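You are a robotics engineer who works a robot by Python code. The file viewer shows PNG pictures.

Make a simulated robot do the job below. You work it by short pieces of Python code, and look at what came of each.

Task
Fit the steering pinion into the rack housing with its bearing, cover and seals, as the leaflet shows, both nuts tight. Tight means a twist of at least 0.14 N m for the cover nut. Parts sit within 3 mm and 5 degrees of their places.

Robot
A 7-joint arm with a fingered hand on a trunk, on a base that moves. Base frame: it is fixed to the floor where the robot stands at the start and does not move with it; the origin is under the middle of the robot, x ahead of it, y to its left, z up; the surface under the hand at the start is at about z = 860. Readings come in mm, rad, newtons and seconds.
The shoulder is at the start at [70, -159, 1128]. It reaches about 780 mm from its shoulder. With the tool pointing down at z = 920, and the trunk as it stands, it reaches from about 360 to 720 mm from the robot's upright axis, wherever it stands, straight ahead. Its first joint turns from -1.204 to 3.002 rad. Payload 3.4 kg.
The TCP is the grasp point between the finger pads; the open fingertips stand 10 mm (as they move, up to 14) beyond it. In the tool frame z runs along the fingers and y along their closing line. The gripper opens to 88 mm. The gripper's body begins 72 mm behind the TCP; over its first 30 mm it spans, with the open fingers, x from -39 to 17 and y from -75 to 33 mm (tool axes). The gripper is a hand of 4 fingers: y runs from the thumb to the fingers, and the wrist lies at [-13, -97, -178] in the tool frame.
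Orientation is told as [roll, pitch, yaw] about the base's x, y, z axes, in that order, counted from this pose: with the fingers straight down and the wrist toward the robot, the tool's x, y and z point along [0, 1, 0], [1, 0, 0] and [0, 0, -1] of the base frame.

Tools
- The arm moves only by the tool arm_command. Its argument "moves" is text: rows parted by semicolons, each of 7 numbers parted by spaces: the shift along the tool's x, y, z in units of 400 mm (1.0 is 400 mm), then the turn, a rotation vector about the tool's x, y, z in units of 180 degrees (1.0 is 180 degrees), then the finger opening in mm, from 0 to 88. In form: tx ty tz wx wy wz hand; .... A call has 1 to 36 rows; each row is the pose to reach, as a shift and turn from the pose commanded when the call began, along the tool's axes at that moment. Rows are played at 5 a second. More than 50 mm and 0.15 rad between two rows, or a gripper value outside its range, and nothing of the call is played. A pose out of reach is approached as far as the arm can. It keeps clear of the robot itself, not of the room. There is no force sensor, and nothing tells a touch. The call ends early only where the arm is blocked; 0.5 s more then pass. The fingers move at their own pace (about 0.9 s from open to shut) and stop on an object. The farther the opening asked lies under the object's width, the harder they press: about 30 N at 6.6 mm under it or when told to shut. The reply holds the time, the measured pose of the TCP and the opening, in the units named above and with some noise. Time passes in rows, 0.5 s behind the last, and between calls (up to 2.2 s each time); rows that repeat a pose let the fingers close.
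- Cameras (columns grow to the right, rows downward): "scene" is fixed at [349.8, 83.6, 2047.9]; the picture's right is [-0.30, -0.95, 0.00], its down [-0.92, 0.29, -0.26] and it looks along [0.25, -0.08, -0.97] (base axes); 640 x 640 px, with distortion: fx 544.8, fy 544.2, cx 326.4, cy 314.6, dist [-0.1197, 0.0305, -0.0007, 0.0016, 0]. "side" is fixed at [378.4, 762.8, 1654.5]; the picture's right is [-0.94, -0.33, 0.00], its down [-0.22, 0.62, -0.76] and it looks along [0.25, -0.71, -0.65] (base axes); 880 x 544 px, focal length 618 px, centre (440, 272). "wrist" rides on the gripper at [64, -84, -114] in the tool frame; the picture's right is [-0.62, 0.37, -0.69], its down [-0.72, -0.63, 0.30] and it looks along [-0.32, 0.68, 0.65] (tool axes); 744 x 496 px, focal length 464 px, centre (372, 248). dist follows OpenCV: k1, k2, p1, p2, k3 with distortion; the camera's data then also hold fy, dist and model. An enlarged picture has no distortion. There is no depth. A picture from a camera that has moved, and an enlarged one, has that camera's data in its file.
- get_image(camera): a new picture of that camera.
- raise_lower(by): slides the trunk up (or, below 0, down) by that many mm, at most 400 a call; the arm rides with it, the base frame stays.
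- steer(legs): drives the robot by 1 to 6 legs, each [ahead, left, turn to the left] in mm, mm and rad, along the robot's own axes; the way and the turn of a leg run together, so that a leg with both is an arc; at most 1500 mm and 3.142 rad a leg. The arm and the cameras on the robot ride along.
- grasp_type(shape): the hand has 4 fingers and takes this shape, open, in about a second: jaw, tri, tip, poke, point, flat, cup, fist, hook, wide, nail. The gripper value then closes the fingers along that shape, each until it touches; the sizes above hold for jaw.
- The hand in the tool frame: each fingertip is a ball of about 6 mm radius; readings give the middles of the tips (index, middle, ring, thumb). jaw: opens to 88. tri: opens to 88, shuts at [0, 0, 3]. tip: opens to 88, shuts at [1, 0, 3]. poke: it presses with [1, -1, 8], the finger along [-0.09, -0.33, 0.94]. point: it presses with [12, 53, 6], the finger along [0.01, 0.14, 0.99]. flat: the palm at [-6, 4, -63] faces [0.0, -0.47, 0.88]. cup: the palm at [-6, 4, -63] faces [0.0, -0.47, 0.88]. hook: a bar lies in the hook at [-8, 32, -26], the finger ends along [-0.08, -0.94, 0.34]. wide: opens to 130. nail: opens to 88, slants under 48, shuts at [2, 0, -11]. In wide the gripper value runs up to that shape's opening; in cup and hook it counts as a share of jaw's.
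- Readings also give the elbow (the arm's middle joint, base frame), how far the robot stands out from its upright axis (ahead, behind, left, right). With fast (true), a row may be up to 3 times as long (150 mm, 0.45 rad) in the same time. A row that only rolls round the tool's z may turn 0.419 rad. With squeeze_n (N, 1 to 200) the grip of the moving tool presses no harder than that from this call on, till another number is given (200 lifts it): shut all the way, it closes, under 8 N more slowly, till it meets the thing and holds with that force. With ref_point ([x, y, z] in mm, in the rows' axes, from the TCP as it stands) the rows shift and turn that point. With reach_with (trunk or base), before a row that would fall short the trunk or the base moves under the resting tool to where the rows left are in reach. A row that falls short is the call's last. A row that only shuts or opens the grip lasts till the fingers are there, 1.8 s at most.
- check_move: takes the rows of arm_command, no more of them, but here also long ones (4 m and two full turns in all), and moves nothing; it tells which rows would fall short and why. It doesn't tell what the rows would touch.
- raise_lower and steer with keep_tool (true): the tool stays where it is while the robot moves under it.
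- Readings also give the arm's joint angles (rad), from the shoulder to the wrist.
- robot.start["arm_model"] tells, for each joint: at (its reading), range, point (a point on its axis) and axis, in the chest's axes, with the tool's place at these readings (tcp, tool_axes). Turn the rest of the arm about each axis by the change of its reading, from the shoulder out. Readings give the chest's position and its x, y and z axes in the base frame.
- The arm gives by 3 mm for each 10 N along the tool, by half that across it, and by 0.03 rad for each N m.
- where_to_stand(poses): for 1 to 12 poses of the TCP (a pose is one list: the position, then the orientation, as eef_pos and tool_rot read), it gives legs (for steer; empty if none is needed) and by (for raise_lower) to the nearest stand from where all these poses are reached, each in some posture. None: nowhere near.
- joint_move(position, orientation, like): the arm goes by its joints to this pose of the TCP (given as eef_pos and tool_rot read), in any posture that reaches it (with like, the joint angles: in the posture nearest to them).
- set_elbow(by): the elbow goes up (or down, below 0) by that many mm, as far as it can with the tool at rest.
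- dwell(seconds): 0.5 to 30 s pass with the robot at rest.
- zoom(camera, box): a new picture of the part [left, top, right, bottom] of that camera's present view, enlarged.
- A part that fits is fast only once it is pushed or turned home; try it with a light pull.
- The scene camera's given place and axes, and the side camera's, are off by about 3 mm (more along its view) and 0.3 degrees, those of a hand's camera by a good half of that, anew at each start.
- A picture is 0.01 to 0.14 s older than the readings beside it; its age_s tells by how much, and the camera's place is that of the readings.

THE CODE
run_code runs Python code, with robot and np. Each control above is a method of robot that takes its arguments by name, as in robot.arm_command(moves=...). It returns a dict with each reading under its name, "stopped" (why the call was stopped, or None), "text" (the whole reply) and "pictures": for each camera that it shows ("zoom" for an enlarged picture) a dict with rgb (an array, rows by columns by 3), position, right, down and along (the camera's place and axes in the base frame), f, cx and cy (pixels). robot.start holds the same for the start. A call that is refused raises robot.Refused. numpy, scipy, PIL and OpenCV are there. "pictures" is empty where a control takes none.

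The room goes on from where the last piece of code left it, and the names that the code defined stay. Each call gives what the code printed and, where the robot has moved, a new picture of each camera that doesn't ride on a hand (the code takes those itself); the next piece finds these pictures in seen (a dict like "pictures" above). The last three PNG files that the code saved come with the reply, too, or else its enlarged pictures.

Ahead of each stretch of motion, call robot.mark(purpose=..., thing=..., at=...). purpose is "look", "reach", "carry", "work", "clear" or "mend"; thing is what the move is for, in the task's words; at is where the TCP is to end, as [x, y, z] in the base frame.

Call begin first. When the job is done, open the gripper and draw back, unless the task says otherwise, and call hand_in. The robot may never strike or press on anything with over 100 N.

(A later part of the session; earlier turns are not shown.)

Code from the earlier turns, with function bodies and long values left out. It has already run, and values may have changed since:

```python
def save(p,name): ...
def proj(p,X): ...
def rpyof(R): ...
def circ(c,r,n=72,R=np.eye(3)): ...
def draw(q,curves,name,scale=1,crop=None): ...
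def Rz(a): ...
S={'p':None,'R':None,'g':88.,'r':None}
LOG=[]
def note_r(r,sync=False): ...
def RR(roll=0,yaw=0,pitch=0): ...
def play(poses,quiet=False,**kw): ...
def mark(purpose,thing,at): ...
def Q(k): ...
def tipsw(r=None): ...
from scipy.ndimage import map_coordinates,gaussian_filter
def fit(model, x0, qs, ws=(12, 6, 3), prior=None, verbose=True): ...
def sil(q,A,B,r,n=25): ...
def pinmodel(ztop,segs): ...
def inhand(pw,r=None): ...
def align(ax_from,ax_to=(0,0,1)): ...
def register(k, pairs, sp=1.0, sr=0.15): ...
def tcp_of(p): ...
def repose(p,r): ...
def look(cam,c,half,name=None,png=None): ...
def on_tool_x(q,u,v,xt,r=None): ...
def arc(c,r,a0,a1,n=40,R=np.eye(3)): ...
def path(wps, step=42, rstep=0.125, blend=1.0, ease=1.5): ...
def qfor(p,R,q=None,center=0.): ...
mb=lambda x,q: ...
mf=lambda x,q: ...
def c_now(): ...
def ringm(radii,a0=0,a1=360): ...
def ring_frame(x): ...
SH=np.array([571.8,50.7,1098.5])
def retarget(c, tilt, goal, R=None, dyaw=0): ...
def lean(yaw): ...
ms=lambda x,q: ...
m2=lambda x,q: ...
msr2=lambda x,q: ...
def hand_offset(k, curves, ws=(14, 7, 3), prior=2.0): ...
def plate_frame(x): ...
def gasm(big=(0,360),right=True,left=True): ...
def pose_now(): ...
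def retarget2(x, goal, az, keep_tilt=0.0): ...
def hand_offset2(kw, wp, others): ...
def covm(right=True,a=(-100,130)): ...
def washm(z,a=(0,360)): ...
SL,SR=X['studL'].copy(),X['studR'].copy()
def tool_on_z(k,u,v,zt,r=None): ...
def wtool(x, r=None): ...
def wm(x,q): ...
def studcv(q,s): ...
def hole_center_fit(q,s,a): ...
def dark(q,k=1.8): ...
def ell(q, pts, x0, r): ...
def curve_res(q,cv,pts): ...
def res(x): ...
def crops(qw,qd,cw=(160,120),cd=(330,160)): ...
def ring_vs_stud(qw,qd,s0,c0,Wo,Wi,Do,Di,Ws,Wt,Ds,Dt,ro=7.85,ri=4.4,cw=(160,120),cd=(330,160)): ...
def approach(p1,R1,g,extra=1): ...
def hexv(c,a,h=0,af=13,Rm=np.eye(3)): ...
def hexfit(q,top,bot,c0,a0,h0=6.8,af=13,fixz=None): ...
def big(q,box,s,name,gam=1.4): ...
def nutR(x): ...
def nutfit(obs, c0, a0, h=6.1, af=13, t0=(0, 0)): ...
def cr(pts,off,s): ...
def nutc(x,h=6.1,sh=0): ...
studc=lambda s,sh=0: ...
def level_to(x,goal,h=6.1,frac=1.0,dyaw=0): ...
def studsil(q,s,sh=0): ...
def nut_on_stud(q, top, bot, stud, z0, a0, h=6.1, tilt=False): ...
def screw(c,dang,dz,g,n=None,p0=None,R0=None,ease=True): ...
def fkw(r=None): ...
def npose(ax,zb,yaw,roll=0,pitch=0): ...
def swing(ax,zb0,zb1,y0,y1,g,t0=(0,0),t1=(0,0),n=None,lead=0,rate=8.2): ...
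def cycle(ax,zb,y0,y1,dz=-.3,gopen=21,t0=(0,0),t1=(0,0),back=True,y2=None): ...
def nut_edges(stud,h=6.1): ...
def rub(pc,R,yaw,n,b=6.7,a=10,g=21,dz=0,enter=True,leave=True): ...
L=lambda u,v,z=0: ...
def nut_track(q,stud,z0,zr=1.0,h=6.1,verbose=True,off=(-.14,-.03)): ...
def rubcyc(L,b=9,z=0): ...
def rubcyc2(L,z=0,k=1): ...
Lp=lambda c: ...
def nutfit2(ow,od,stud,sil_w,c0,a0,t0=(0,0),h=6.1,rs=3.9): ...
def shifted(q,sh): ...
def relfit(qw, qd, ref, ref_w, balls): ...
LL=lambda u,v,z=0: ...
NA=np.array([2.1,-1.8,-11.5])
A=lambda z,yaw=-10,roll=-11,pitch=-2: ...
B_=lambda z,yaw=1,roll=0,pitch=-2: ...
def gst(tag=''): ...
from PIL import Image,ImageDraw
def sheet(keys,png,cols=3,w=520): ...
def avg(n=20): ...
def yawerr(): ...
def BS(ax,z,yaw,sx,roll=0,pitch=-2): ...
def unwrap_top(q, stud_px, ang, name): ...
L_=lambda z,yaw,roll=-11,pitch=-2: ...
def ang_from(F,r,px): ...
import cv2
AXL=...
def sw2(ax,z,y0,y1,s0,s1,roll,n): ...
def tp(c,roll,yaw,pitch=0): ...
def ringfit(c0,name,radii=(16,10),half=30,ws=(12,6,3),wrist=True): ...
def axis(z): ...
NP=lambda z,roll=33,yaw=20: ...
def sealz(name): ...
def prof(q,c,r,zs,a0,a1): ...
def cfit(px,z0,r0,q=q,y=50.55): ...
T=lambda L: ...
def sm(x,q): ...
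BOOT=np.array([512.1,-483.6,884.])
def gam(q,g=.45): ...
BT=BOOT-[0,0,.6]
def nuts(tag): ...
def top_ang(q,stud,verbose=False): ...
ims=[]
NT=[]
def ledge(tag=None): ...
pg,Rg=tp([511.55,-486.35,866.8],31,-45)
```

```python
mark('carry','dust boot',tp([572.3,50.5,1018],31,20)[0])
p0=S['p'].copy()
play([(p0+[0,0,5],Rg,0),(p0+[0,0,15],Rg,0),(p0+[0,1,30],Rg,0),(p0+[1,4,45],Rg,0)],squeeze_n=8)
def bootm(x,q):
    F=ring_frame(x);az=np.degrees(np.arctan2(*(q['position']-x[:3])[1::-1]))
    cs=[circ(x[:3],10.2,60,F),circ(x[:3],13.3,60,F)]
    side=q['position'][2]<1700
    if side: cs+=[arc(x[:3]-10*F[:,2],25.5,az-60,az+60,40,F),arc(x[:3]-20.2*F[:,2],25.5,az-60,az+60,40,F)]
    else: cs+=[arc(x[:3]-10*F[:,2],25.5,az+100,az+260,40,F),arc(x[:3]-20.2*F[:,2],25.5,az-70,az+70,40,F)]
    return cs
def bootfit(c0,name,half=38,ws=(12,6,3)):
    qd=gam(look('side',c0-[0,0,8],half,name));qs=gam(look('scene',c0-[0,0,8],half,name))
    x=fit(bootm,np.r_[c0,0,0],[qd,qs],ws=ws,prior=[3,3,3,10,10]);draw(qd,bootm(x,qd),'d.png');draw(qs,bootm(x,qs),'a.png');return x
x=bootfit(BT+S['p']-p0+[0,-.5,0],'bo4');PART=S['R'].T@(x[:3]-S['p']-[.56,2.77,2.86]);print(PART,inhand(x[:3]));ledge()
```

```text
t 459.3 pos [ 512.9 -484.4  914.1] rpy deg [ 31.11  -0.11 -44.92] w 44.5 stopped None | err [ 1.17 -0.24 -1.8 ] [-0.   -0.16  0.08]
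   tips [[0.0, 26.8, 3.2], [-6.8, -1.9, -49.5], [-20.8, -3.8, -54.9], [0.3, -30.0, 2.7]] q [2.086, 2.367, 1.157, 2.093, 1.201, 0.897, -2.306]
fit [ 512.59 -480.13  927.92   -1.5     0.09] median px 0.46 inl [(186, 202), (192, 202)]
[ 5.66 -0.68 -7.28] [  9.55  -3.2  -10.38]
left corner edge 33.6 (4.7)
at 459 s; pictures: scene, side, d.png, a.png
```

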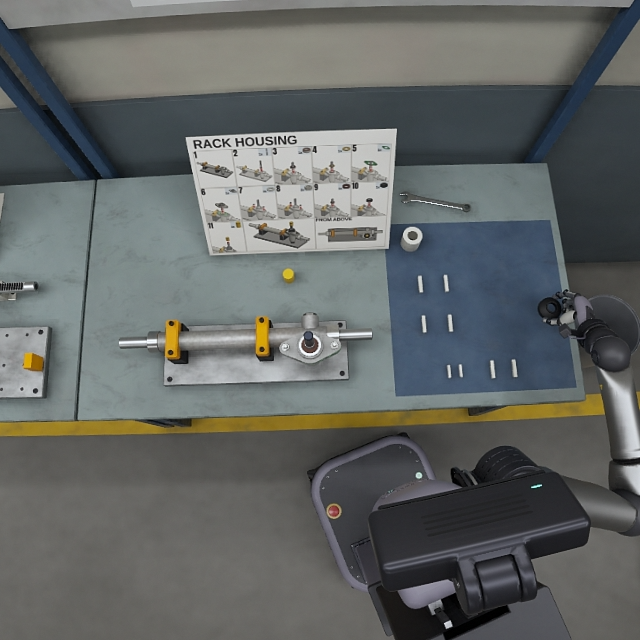

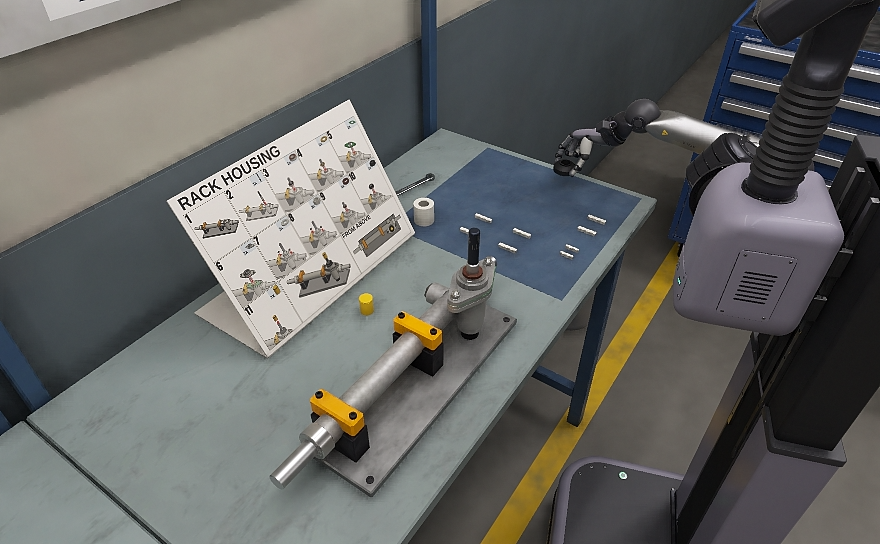

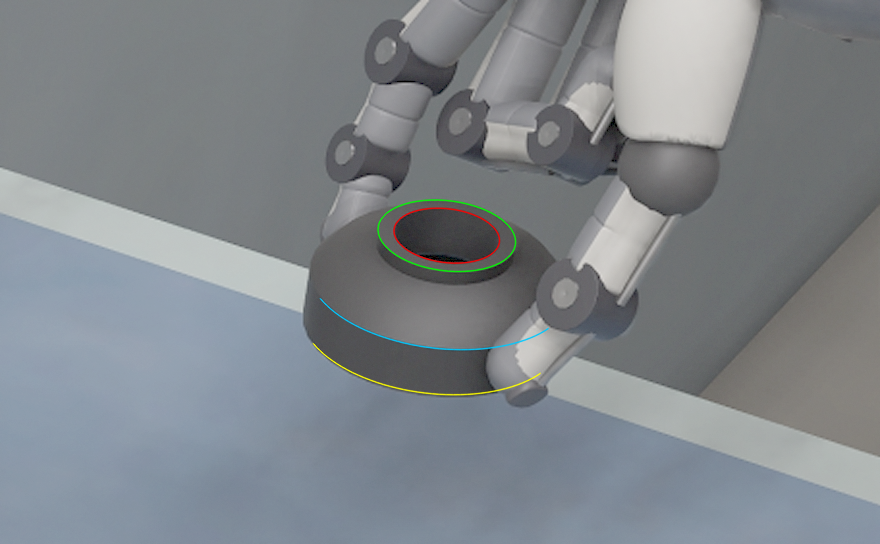

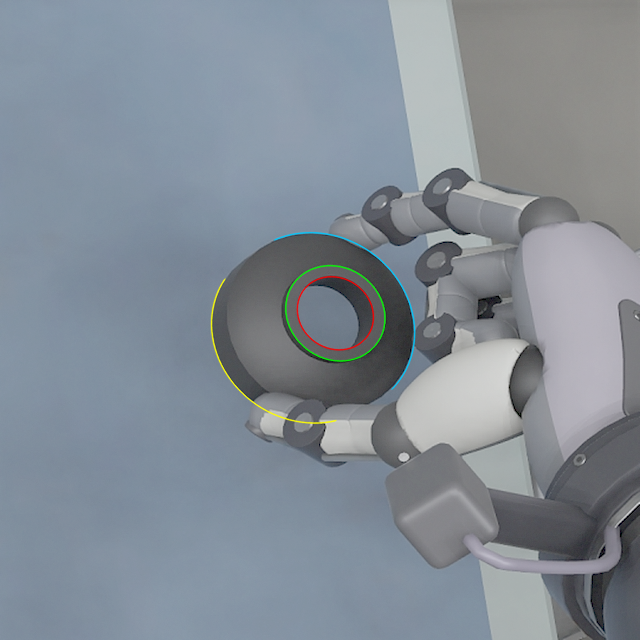

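```python
def ledge_q(q):
    g=gaussian_filter(q['rgb'].astype(float),(2,1,0));As=np.arange(10,56,.1);sc=[];gx=np.gradient(g,axis=1)
    for a in As:
        c=SL[:2]+[-.15,0]+7.5*np.array([np.cos(np.radians(a+60)),np.sin(np.radians(a+60))]);u=proj(q,np.array([[*c,z] for z in np.linspace(1002,1005.5,10)]))
        sc.append(np.linalg.norm([map_coordinates(gx[...,k],[u[:,1]-.5,u[:,0]-.5],order=3).mean() for k in range(3)]))
    return round(As[int(np.argmax(sc))],1),round(max(sc),1)
for k in ('m32','m33b','m35','l1c','l1e','l4b','l6b','z1L'): print(k,ledge_q(Q(k+'_side')))
PART=np.array([6.4,-1.2,-7.8]);Rh=RR(31,20)
ph=np.array([SH[0],SH[1],1127.])-Rh@PART+[-.3,.9,.8]
ps=path([(np.array([530,-400,1030.]),RR(31,-32),None),(ph+[-2,-62,18],RR(31,13),None),(ph+[0,0,9],Rh,None,30),(ph,Rh,None,12)],step=42,blend=2,ease=1.5)
print(len(ps),[np.round(p).tolist() for p,R,g in ps[-6:]]);play(ps)
x=bootfit(c_now(),'bo5');print(x[:3]-SH);ledge()
```

```text
m32 (np.float64(23.8), np.float64(2.8))
m33b (np.float64(23.8), np.float64(3.5))
m35 (np.float64(19.6), np.float64(3.7))
l1c (np.float64(30.2), np.float64(3.1))
l1e (np.float64(30.2), np.float64(3.2))
l4b (np.float64(33.1), np.float64(3.0))
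l6b (np.float64(30.3), np.float64(3.7))
z1L (np.float64(33.6), np.float64(4.6))
18 [[566.0, -57.0, 1123.0], [570.0, -19.0, 1131.0], [572.0, 14.0, 1132.0], [573.0, 39.0, 1127.0], [573.0, 50.0, 1121.0], [573.0, 51.0, 1118.0]]
t 464.1 pos [ 571.5   51.2 1116.3] rpy deg [31.11  0.11 19.94] w 44.5 stopped None | err [-1.63  0.57 -1.52] [ 0.07  0.15 -0.06]
   tips [[0.0, 26.8, 3.2], [-6.8, -1.9, -49.5], [-21.0, -3.7, -55.7], [1.9, -30.5, 3.0]] q [2.101, 0.789, 1.456, 2.063, 1.653, 0.888, -1.834]
fit [ 569.39   51.3  1126.06  -16.24    1.8 ] median px 0.63 inl [(53, 202), (134, 202)]
[-2.41  0.6  27.56]
left corner edge 33.4 (4.2)
at 464 s; pictures: scene, side, d.png, a.png
```

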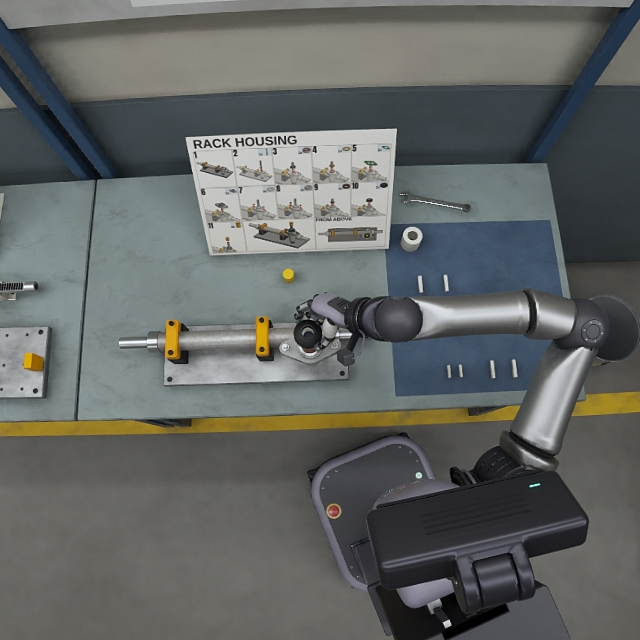

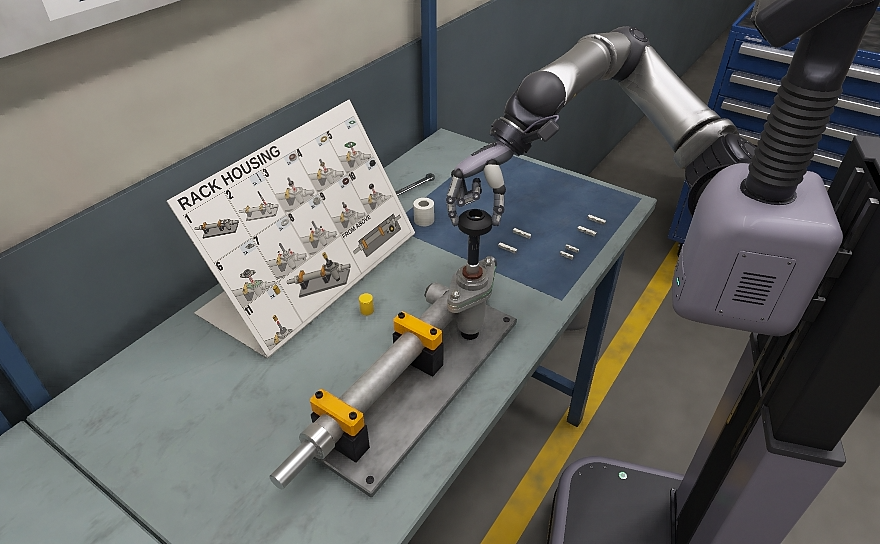

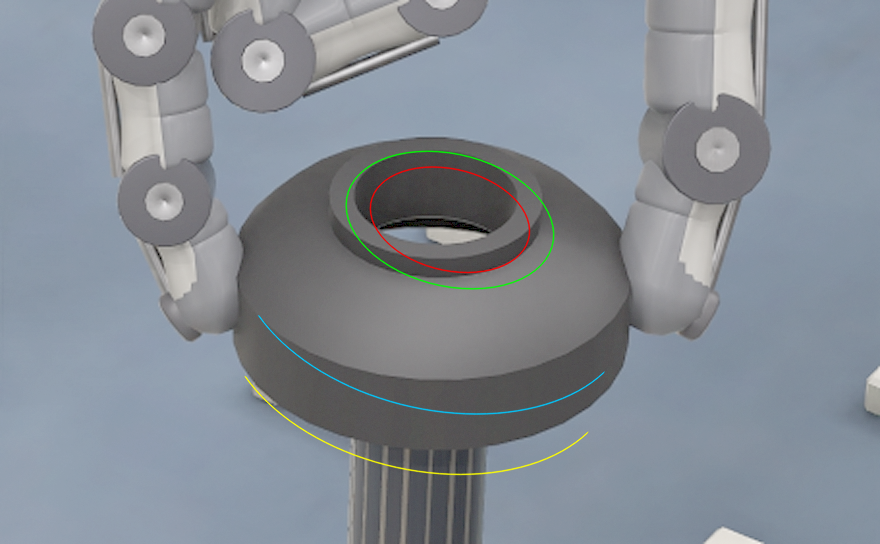

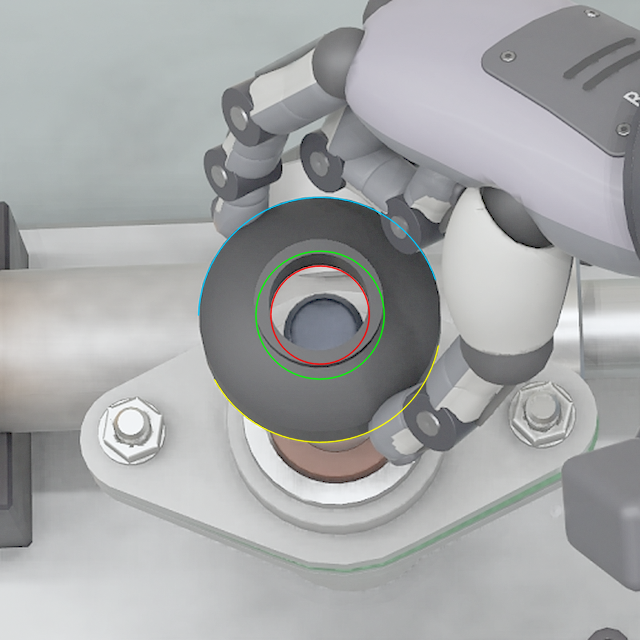

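```python
x=bootfit(np.array([571.6,50.6,1128.8]),'bo6',ws=(8,5,3));print(x[:3]-SH)
```

```text
fit [ 571.54   50.8  1128.71    0.56   -0.9 ] median px 0.54 inl [(187, 202), (186, 202)]
[-0.26  0.1  30.21]
at 464 s; pictures: d.png, a.png
```

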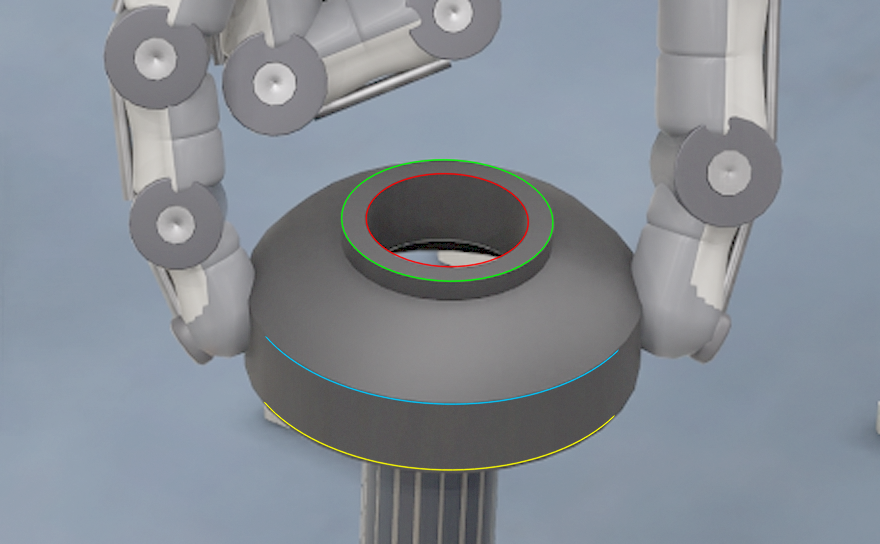

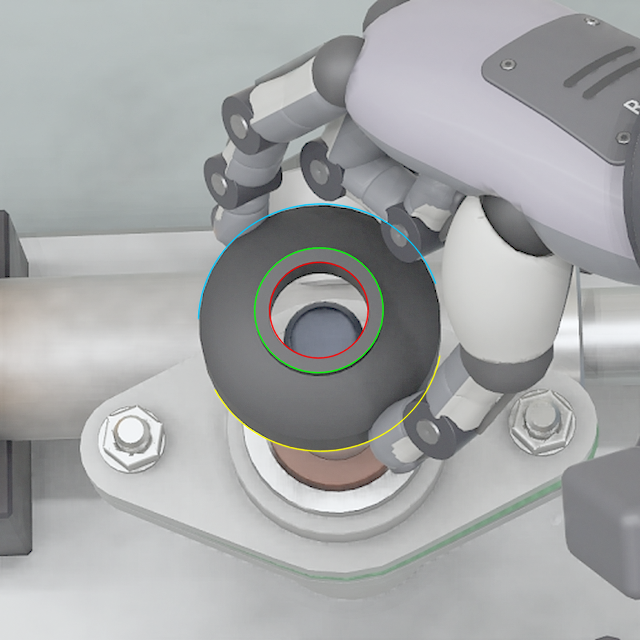

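```python
c=x[:3];p0=S['p'].copy()
ps=[(p0+axis(z)-c+np.array([.3,-.2,0])*(1128-z)/80,S['R'],0) for z in (1124,1115,1105,1092,1076,1062,1054,1049,1044,1040,1038)]
play(ps);print(fkw()[0]-S['p']);x=bootfit(axis(1038),'bo7',ws=(9,5,3));print(x[:3]-axis(x[2]))
```

```text
t 466.7 pos [ 574.1   50.2 1026.9] rpy deg [31.11  0.11 19.94] w 44.4 stopped None | err [ 0.07  0.02 -0.21] [ 0.07  0.15 -0.06]
   tips [[0.0, 26.8, 3.2], [-6.8, -1.9, -49.5], [-21.0, -3.7, -55.7], [1.9, -30.5, 3.0]] q [1.972, 0.808, 1.306, 2.168, 1.337, 0.735, -1.677]
[-0.89 -0.85  2.27]
fit [ 572.59   50.07 1038.38    1.08   -1.72] median px 0.62 inl [(168, 202), (154, 202)]
[ 0.49 -0.51  0.  ]
at 467 s; pictures: scene, side, d.png, a.png
```

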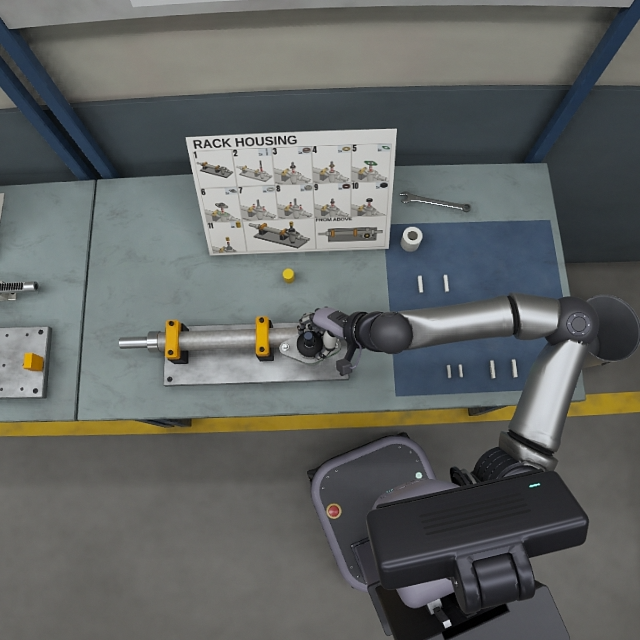

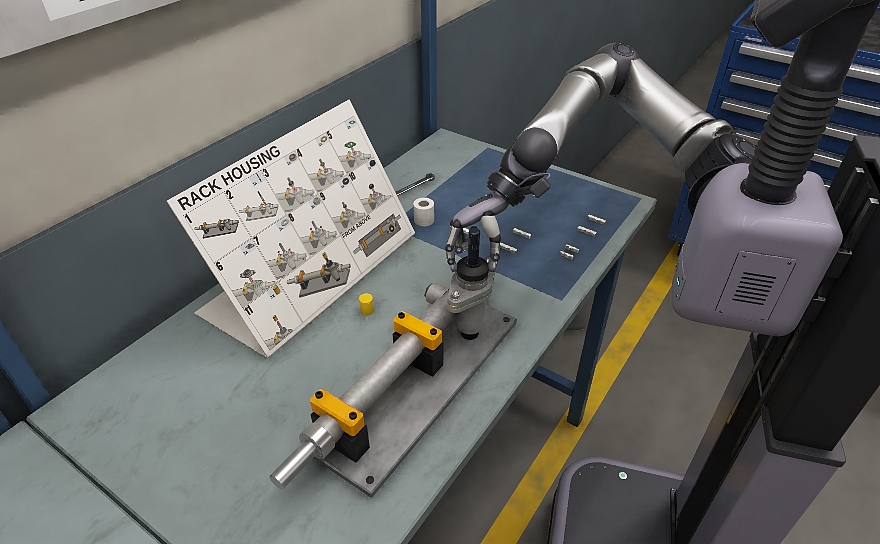

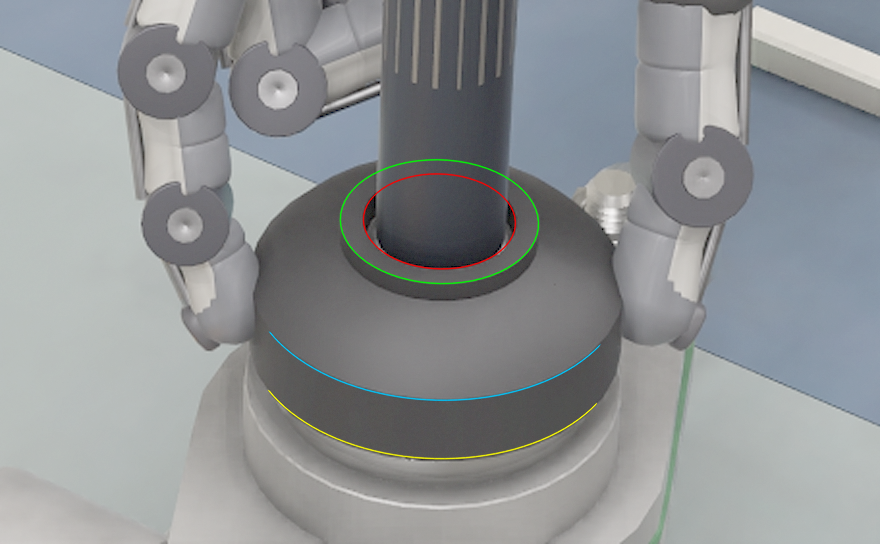

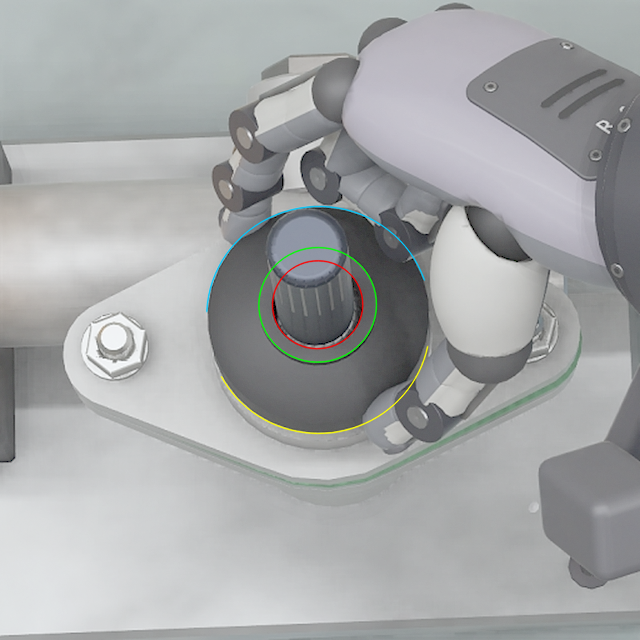

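```python
mark('work','dust boot',S['p']-[0,0,9.5])
c=x[:3];p0=S['p'].copy();sh=np.array([-.3,.4,0])
play([(p0+sh*min(1,dz/3)-[0,0,dz],S['R'],0) for dz in (2,4.5,7,9.5)],squeeze_n=12);print(fkw()[0]-S['p'])
x=bootfit(axis(1032.5),'bo8',ws=(12,6,3));print(x[:3]-axis(x[2]));ledge()
```

```text
t 467.8 pos [ 573.    49.8 1018.6] rpy deg [31.17 -0.17 19.88] w 43.2 stopped None | err [-0.73 -0.78  0.99] [ 0.22 -0.1  -0.12]
   tips [[0.0, 26.8, 3.2], [-6.8, -1.9, -49.5], [-21.0, -3.7, -55.7], [1.1, -30.9, 2.9]] q [1.93, 0.81, 1.316, 2.171, 1.29, 0.737, -1.662]
[ 0.33 -1.1   1.78]
fit [ 572.61   50.34 1031.68    0.04   -0.12] median px 0.8 inl [(145, 202), (160, 202)]
[ 0.47 -0.23  0.  ]
left corner edge 33.5 (4.4)
at 468 s; pictures: scene, side, d.png, a.png
```

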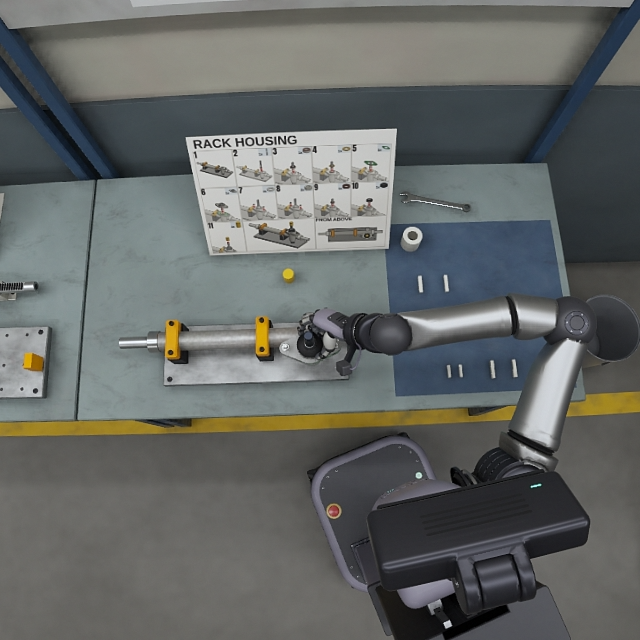

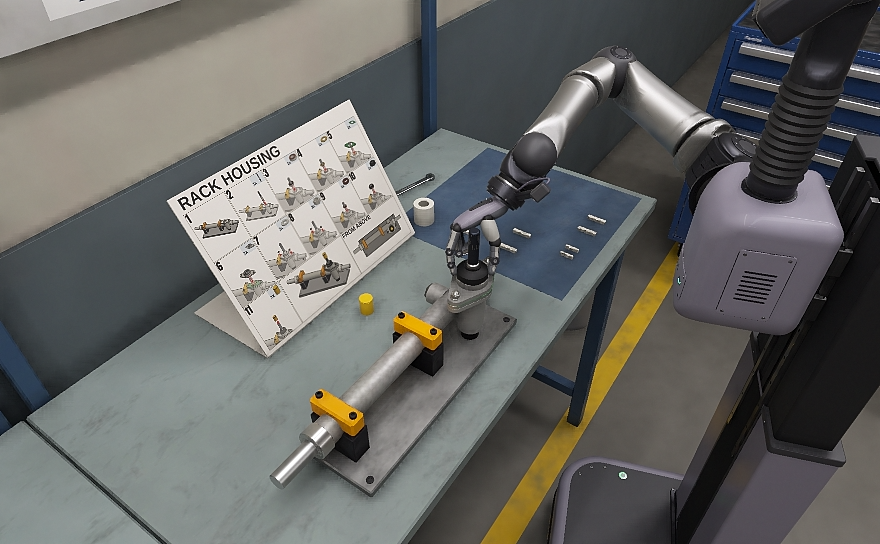

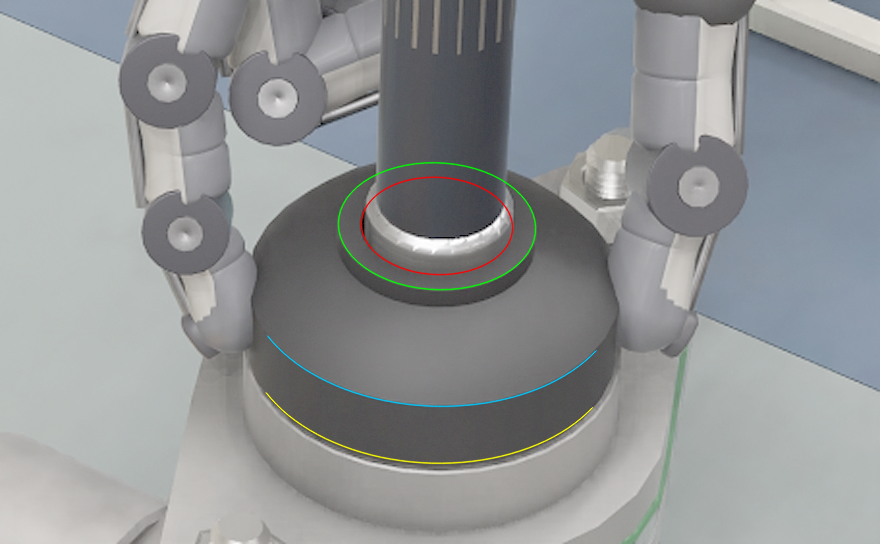

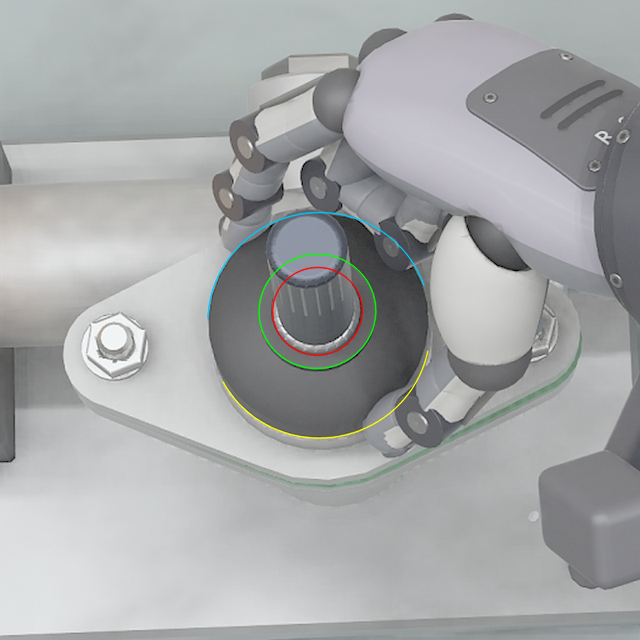

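```python
p0=S['p'].copy()
play([(p0-[0,0,2.5],S['R'],0)],quiet=True,squeeze_n=14);print(fkw()[0]-S['p']);x1=bootfit(axis(1031.6),'bo9',ws=(6,3))
play([(p0+[0,0,1],S['R'],0),(p0+[0,0,3.5],S['R'],0)],quiet=True,squeeze_n=5);print(fkw()[0]-S['p'],S['r']['fingertips'])
x=bootfit(axis(1032.5),'bo10',ws=(14,6,3));ledge()
```

```text
[-0.24 -1.35  2.8 ]
fit [ 572.4    50.3  1031.26    0.19   -0.02] median px 0.79 inl [(150, 202), (158, 202)]
[-0.46 -0.92  0.01] [[0.4, 28.0, 2.3], [-6.8, -1.9, -49.5], [-21.0, -3.7, -55.7], [1.3, -30.1, 2.1]]
fit [ 572.41   50.3  1031.24    0.16   -0.39] median px 0.79 inl [(149, 202), (159, 202)]
left corner edge 33.5 (4.3)
at 469 s; pictures: scene, side, d.png, a.png
```

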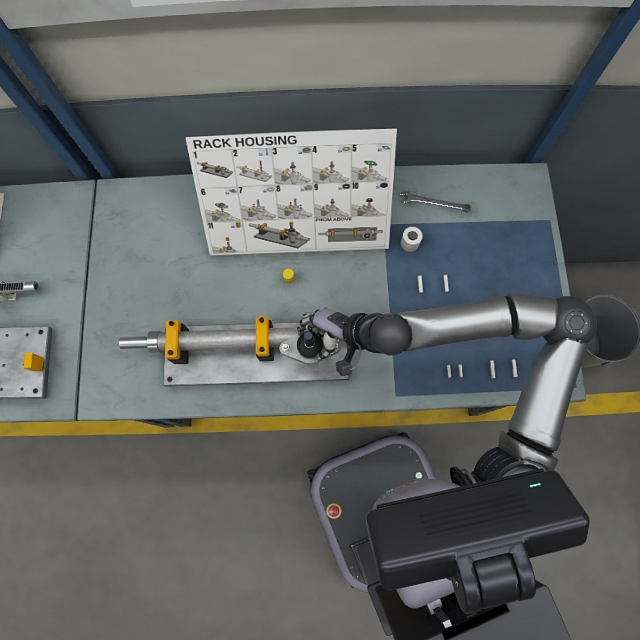

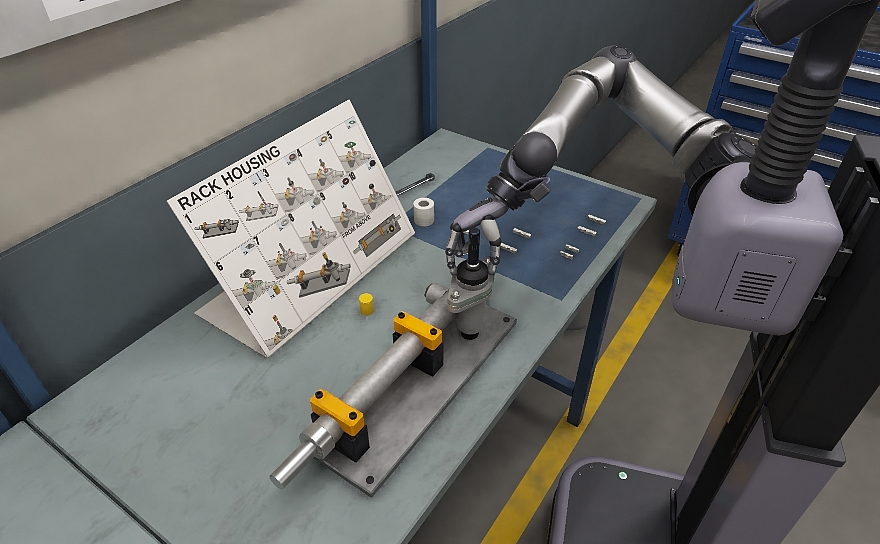

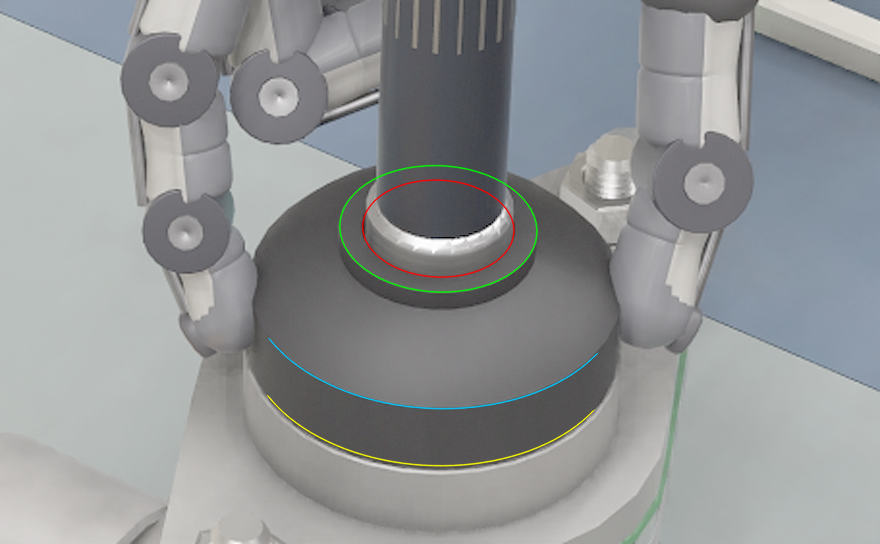

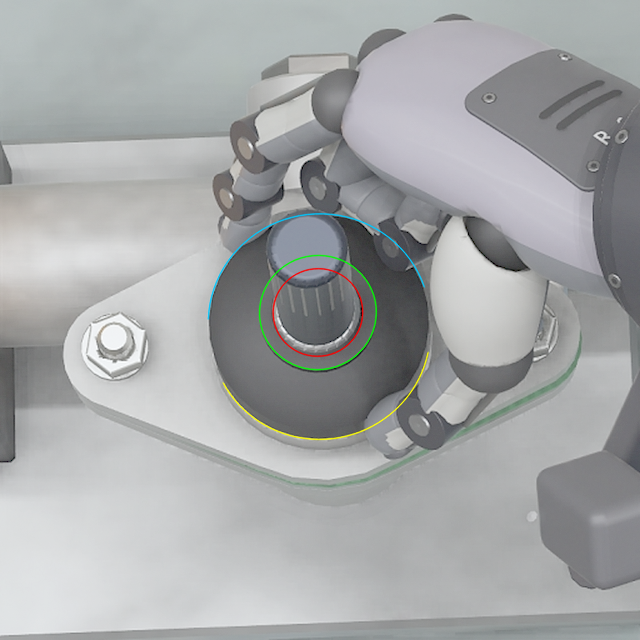

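```python
import linecache,re
keys=[k for k in linecache.cache if str(k).startswith('code')]
keys.sort(key=lambda k:int(re.sub(r'\D','',k)))
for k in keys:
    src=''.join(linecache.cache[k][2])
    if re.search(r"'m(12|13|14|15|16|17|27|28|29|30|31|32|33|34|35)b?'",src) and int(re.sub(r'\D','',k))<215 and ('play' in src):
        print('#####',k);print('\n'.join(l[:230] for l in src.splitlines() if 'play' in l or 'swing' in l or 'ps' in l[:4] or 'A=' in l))
for i in range(113,135):
    r=LOG[i];p,R=fkw(r);t=np.array(r['fingertips']);print(i,r['t'],r['shape'],'w',r['gripper_width'],np.round(np.degrees(rpyof(R)),2),np.round(p+R@NA,1),t[0],t[3])
```

```text
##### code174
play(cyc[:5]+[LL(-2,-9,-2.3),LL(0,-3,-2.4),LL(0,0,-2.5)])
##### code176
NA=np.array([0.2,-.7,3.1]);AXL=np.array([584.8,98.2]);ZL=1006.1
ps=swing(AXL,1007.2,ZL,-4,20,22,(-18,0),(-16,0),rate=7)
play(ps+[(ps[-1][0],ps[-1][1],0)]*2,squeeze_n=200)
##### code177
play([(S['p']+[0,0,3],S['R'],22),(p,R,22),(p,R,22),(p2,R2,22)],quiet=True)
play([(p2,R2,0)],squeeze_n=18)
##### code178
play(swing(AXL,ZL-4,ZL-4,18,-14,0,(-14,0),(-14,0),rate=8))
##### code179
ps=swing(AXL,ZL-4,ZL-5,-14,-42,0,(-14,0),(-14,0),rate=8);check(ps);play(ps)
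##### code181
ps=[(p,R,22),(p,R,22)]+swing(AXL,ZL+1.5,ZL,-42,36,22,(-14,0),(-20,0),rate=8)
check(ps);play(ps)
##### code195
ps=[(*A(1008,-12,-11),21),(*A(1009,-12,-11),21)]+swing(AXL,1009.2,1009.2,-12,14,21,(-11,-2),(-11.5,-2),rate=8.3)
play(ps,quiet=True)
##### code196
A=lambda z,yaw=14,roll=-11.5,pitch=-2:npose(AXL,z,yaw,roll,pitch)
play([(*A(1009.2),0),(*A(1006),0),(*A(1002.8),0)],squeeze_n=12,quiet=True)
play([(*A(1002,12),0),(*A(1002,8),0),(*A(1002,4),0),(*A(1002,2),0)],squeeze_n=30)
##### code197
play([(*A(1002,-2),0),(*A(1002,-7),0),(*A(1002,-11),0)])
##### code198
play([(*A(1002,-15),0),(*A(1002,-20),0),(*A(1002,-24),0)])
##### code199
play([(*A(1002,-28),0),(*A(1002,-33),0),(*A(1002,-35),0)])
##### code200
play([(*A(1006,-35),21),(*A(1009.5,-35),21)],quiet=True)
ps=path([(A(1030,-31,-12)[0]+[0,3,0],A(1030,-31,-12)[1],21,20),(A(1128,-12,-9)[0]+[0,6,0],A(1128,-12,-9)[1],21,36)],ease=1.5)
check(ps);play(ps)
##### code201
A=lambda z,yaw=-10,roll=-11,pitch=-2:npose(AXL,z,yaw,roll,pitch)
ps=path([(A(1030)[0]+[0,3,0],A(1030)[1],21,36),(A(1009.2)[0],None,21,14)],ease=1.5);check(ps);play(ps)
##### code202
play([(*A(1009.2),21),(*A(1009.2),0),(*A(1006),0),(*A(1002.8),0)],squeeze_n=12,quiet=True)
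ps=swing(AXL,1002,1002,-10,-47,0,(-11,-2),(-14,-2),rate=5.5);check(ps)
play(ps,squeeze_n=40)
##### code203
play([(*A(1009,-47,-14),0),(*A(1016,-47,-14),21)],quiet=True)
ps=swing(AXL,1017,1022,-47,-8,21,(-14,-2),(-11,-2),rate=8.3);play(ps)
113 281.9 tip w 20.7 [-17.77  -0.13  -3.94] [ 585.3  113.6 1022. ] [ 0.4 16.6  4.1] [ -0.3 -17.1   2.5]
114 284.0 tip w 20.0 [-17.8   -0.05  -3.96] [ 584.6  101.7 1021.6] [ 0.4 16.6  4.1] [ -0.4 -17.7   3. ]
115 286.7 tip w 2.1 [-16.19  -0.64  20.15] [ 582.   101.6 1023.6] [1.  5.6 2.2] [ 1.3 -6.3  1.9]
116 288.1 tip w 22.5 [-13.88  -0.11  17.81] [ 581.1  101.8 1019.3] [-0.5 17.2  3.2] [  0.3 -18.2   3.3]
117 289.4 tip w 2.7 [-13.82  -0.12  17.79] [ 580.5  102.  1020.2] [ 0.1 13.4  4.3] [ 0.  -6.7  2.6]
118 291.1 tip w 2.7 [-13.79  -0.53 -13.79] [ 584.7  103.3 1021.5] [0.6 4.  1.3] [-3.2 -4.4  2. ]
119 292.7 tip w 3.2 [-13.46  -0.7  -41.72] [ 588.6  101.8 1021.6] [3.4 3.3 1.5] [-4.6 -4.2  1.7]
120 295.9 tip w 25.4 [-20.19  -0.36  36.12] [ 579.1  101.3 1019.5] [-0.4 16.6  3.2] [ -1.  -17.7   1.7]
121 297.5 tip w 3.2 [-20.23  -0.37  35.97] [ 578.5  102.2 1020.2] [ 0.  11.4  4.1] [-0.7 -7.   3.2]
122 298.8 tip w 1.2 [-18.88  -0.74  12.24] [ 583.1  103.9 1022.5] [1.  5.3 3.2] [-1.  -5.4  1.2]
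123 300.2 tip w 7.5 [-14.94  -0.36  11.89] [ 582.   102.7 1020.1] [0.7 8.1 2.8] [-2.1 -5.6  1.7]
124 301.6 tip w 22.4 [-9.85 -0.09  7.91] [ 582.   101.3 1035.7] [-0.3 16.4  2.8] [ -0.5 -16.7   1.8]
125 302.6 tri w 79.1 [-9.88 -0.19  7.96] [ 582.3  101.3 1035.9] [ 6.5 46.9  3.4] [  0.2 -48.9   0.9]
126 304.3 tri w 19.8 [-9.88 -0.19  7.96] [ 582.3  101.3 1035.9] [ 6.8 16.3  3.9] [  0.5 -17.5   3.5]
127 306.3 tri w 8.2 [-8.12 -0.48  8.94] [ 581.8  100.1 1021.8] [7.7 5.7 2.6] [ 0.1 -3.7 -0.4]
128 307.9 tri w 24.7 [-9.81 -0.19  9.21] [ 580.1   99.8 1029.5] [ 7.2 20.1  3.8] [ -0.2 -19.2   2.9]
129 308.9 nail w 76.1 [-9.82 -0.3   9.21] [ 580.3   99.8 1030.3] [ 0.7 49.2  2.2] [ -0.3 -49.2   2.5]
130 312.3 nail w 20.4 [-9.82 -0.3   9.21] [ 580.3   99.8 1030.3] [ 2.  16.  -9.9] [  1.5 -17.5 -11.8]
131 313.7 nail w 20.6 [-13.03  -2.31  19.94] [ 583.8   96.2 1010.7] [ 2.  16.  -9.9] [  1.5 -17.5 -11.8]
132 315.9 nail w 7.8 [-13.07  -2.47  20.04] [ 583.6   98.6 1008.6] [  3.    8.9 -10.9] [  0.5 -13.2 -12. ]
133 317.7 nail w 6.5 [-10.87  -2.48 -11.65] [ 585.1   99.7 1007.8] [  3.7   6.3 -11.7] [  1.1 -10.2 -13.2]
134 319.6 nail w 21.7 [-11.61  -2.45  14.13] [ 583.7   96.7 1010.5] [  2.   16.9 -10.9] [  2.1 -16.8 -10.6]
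at 469 s; pictures: none, as the robot has not moved
```

```python
p0=S['p'].copy();Rb_=S['R']
pa,Ra=npose(AXL+[0,3],1140,4,-9,-2)
mark('clear','dust boot',pa)
ps=[(p0,Rb_,66),(p0+[0,0,8],Rb_,66)]
sp,sR,sg=S['p'],S['R'],S['g'];S['p'],S['R'],S['g']=ps[-1]
ps+=path([(p0+[1,-3,108],Rb_,None),(pa,Ra,None)],step=40,rstep=.14,blend=1.2,ease=1.2)
S['p'],S['R'],S['g']=sp,sR,sg
for p,R,g in ps: print(np.round(p,1),np.round(np.degrees(rpyof(R)),1),g)
play(ps,quiet=True,squeeze_n=30)
r=robot.grasp_type(shape='nail');S['g']=88;note_r(r)
pe,Re=L_(1009.4,3,-11.5);mark('reach','left cover nut',pe)
p3,R3=npose(AXL+[0,2],1055,3,-11.5,-2)
ps=path([(p3,R3,23),(L_(1020,3,-11.5)[0],Re,None,22),(pe,Re,None,7)],step=32,blend=1.0,ease=1.2);print(len(ps))
play(ps,quiet=True);gst();yawerr()
qw=look('wrist',SL-[0,0,5],70,'l7','w.png');qd=look('side',SL-[0,0,5],25,'l7b','d.png');nut_track(qd,SL,1006.85,zr=.15,off=(-.15,0));ledge()
tw=tipsw();print(np.round(tw,1))
print(proj(qw,tw[0]),proj(qw,tw[3]),proj(qw,SL))
print(proj(qd,tw[0]),proj(qd,tw[3]),proj(qd,SL))
```

```text
[ 573.7   50.6 1021.1] [31.  0. 20.] 66
[ 573.7   50.6 1029.1] [31.  0. 20.] 66
[ 573.9   50.1 1046.2] [31.  0. 20.] 66.0
[ 574.3   48.9 1085.9] [31.  0. 20.] 66.0
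[ 574.9   48.9 1121.5] [30.1  0.1 19.6] 66.0
[ 576.8   56.3 1129.1] [24.   0.5 17.2] 66.0
[ 579.1   65.6 1129.1] [16.5  0.6 14.1] 66.0
[ 581.4   74.9 1129.1] [ 9.   0.3 11. ] 66.0
[ 583.6   84.3 1129.1] [ 1.5 -0.4  8. ] 66.0
[ 585.9   93.5 1129. ] [-5.9 -1.4  5.2] 66.0
[ 586.8   97.4 1129. ] [-9. -2.  4.] 66
7
 yaw 3.0 w 22.1 idx [  1.4  14.7 -10.7] thb [  1.3 -17.1 -12. ] fk excess(tool) [-0.3 -0.8 -1. ] eef err(tool) [-0.  -0.2  0.8]
   rot err [-0.33  0.16 -0.05]
z 1006.85 ang 34.5 score 3.09
left corner edge 32.0 (3.7)
[[ 600.7   97.9 1008.6]
 [ 581.2   94.6 1038.2]
 [ 579.4   81.4 1047.8]
 [ 568.9   96.4 1008.6]]
[462.26  34.78] [275.83 436.9 ] [444.36 218.68]
[276.25 244.94] [595.59 308.81] [434.87 238.47]
at 476 s; pictures: scene, side, w.png, d.png
```

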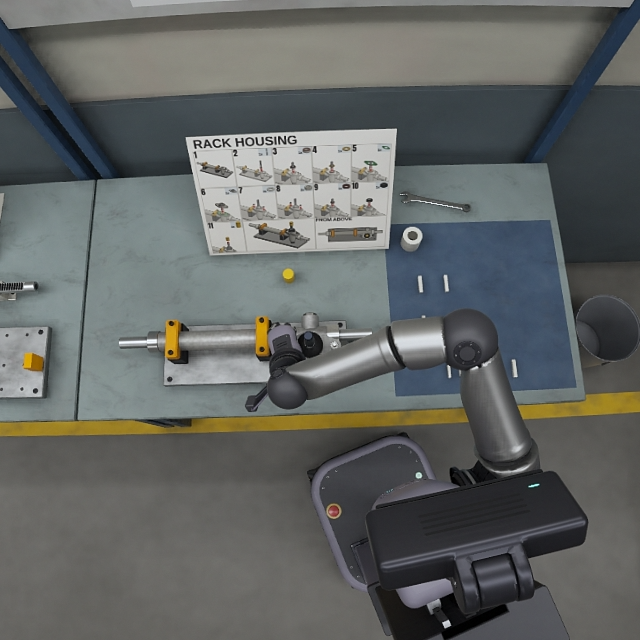

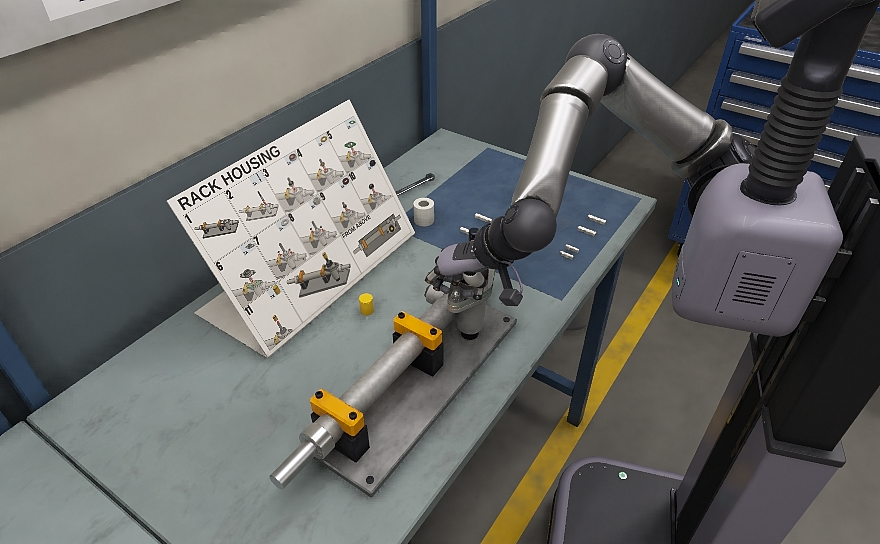

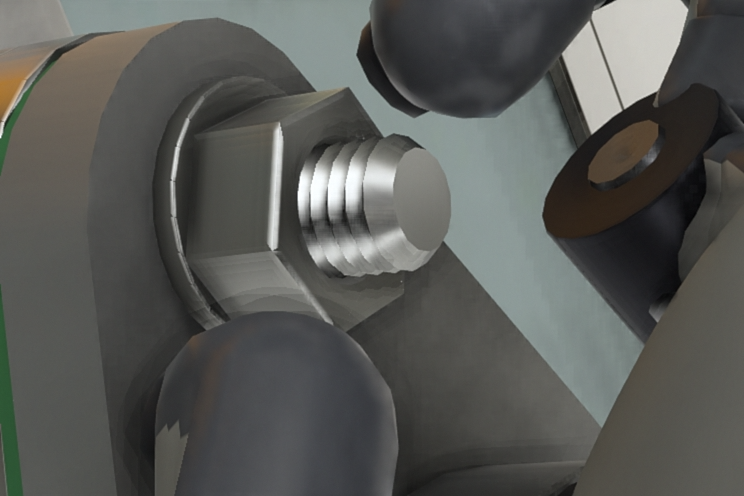

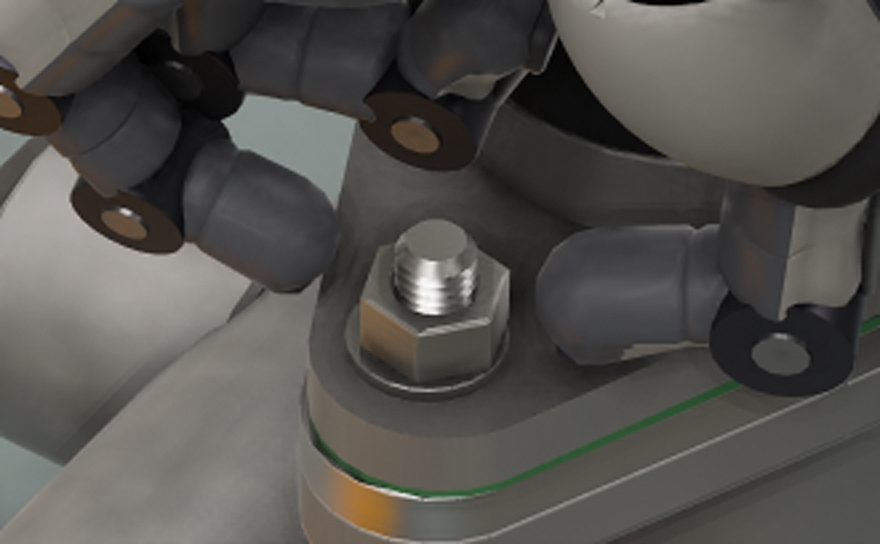

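```python
x=relfit(qw,qd,SL,np.array([421,199.]),[(0,np.array([277,231.])),(3,np.array([603,294.]))]);m=(tw[0]+tw[3])/2+x-SL;print(x,m,S['R'].T@m,AXL)
assert np.hypot(*m[:2])<2
AXL=AXL-np.array([m[0]*.5,(m[1]+.2)*.7])
mark('work','left cover nut',L_(1003,-35,-11.5)[0])
play([(*L_(1009.2,3,-11.5),0),(*L_(1008,3,-11.5),0),(*L_(1005.5,3,-11.5),0),(*L_(1003.5,3,-11.5),0)],quiet=True,squeeze_n=12);gst('closed');yawerr()
qw=look('wrist',SL-[0,0,5],70,'l8','a.png')
play(sw2(AXL,1003.2,3,-15,0,-.4,-11.5,4),quiet=True,squeeze_n=25);gst('-15');yawerr()
qw=look('wrist',SL-[0,0,5],70,'l9','w.png');qd=look('side',SL-[0,0,5],25,'l9b','d.png');nut_track(qd,SL,1006.85,zr=.15,off=(-.15,0));print(ledge_q(qd))
```

```text
[ 0.11 -1.72  0.62] [-0.29 -0.87 -3.51] [-0.14 -0.45  3.6 ] [584.38  98.13]
closed yaw 3.0 w 8.7 idx [ 2.6  8.1 -9.5] thb [  1.3 -12.9 -12.1] fk excess(tool) [-0.4  1.5 -6.7] eef err(tool) [-0.8 -0.3 -5.2]
   rot err [-0.59  0.31  0.12]
-15 yaw -15.0 w 7.9 idx [ 2.6  8.1 -9.5] thb [ -0.4 -12.3 -12.7] fk excess(tool) [ 0.4  1.4 -7. ] eef err(tool) [ 1.7  0.8 -5.6]
   rot err [-0.38  0.31 -0.26]
z 1006.72 ang 26.0 score 1.73
(np.float64(25.9), np.float64(3.9))
at 480 s; pictures: scene, side, a.png, w.png, d.png
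```

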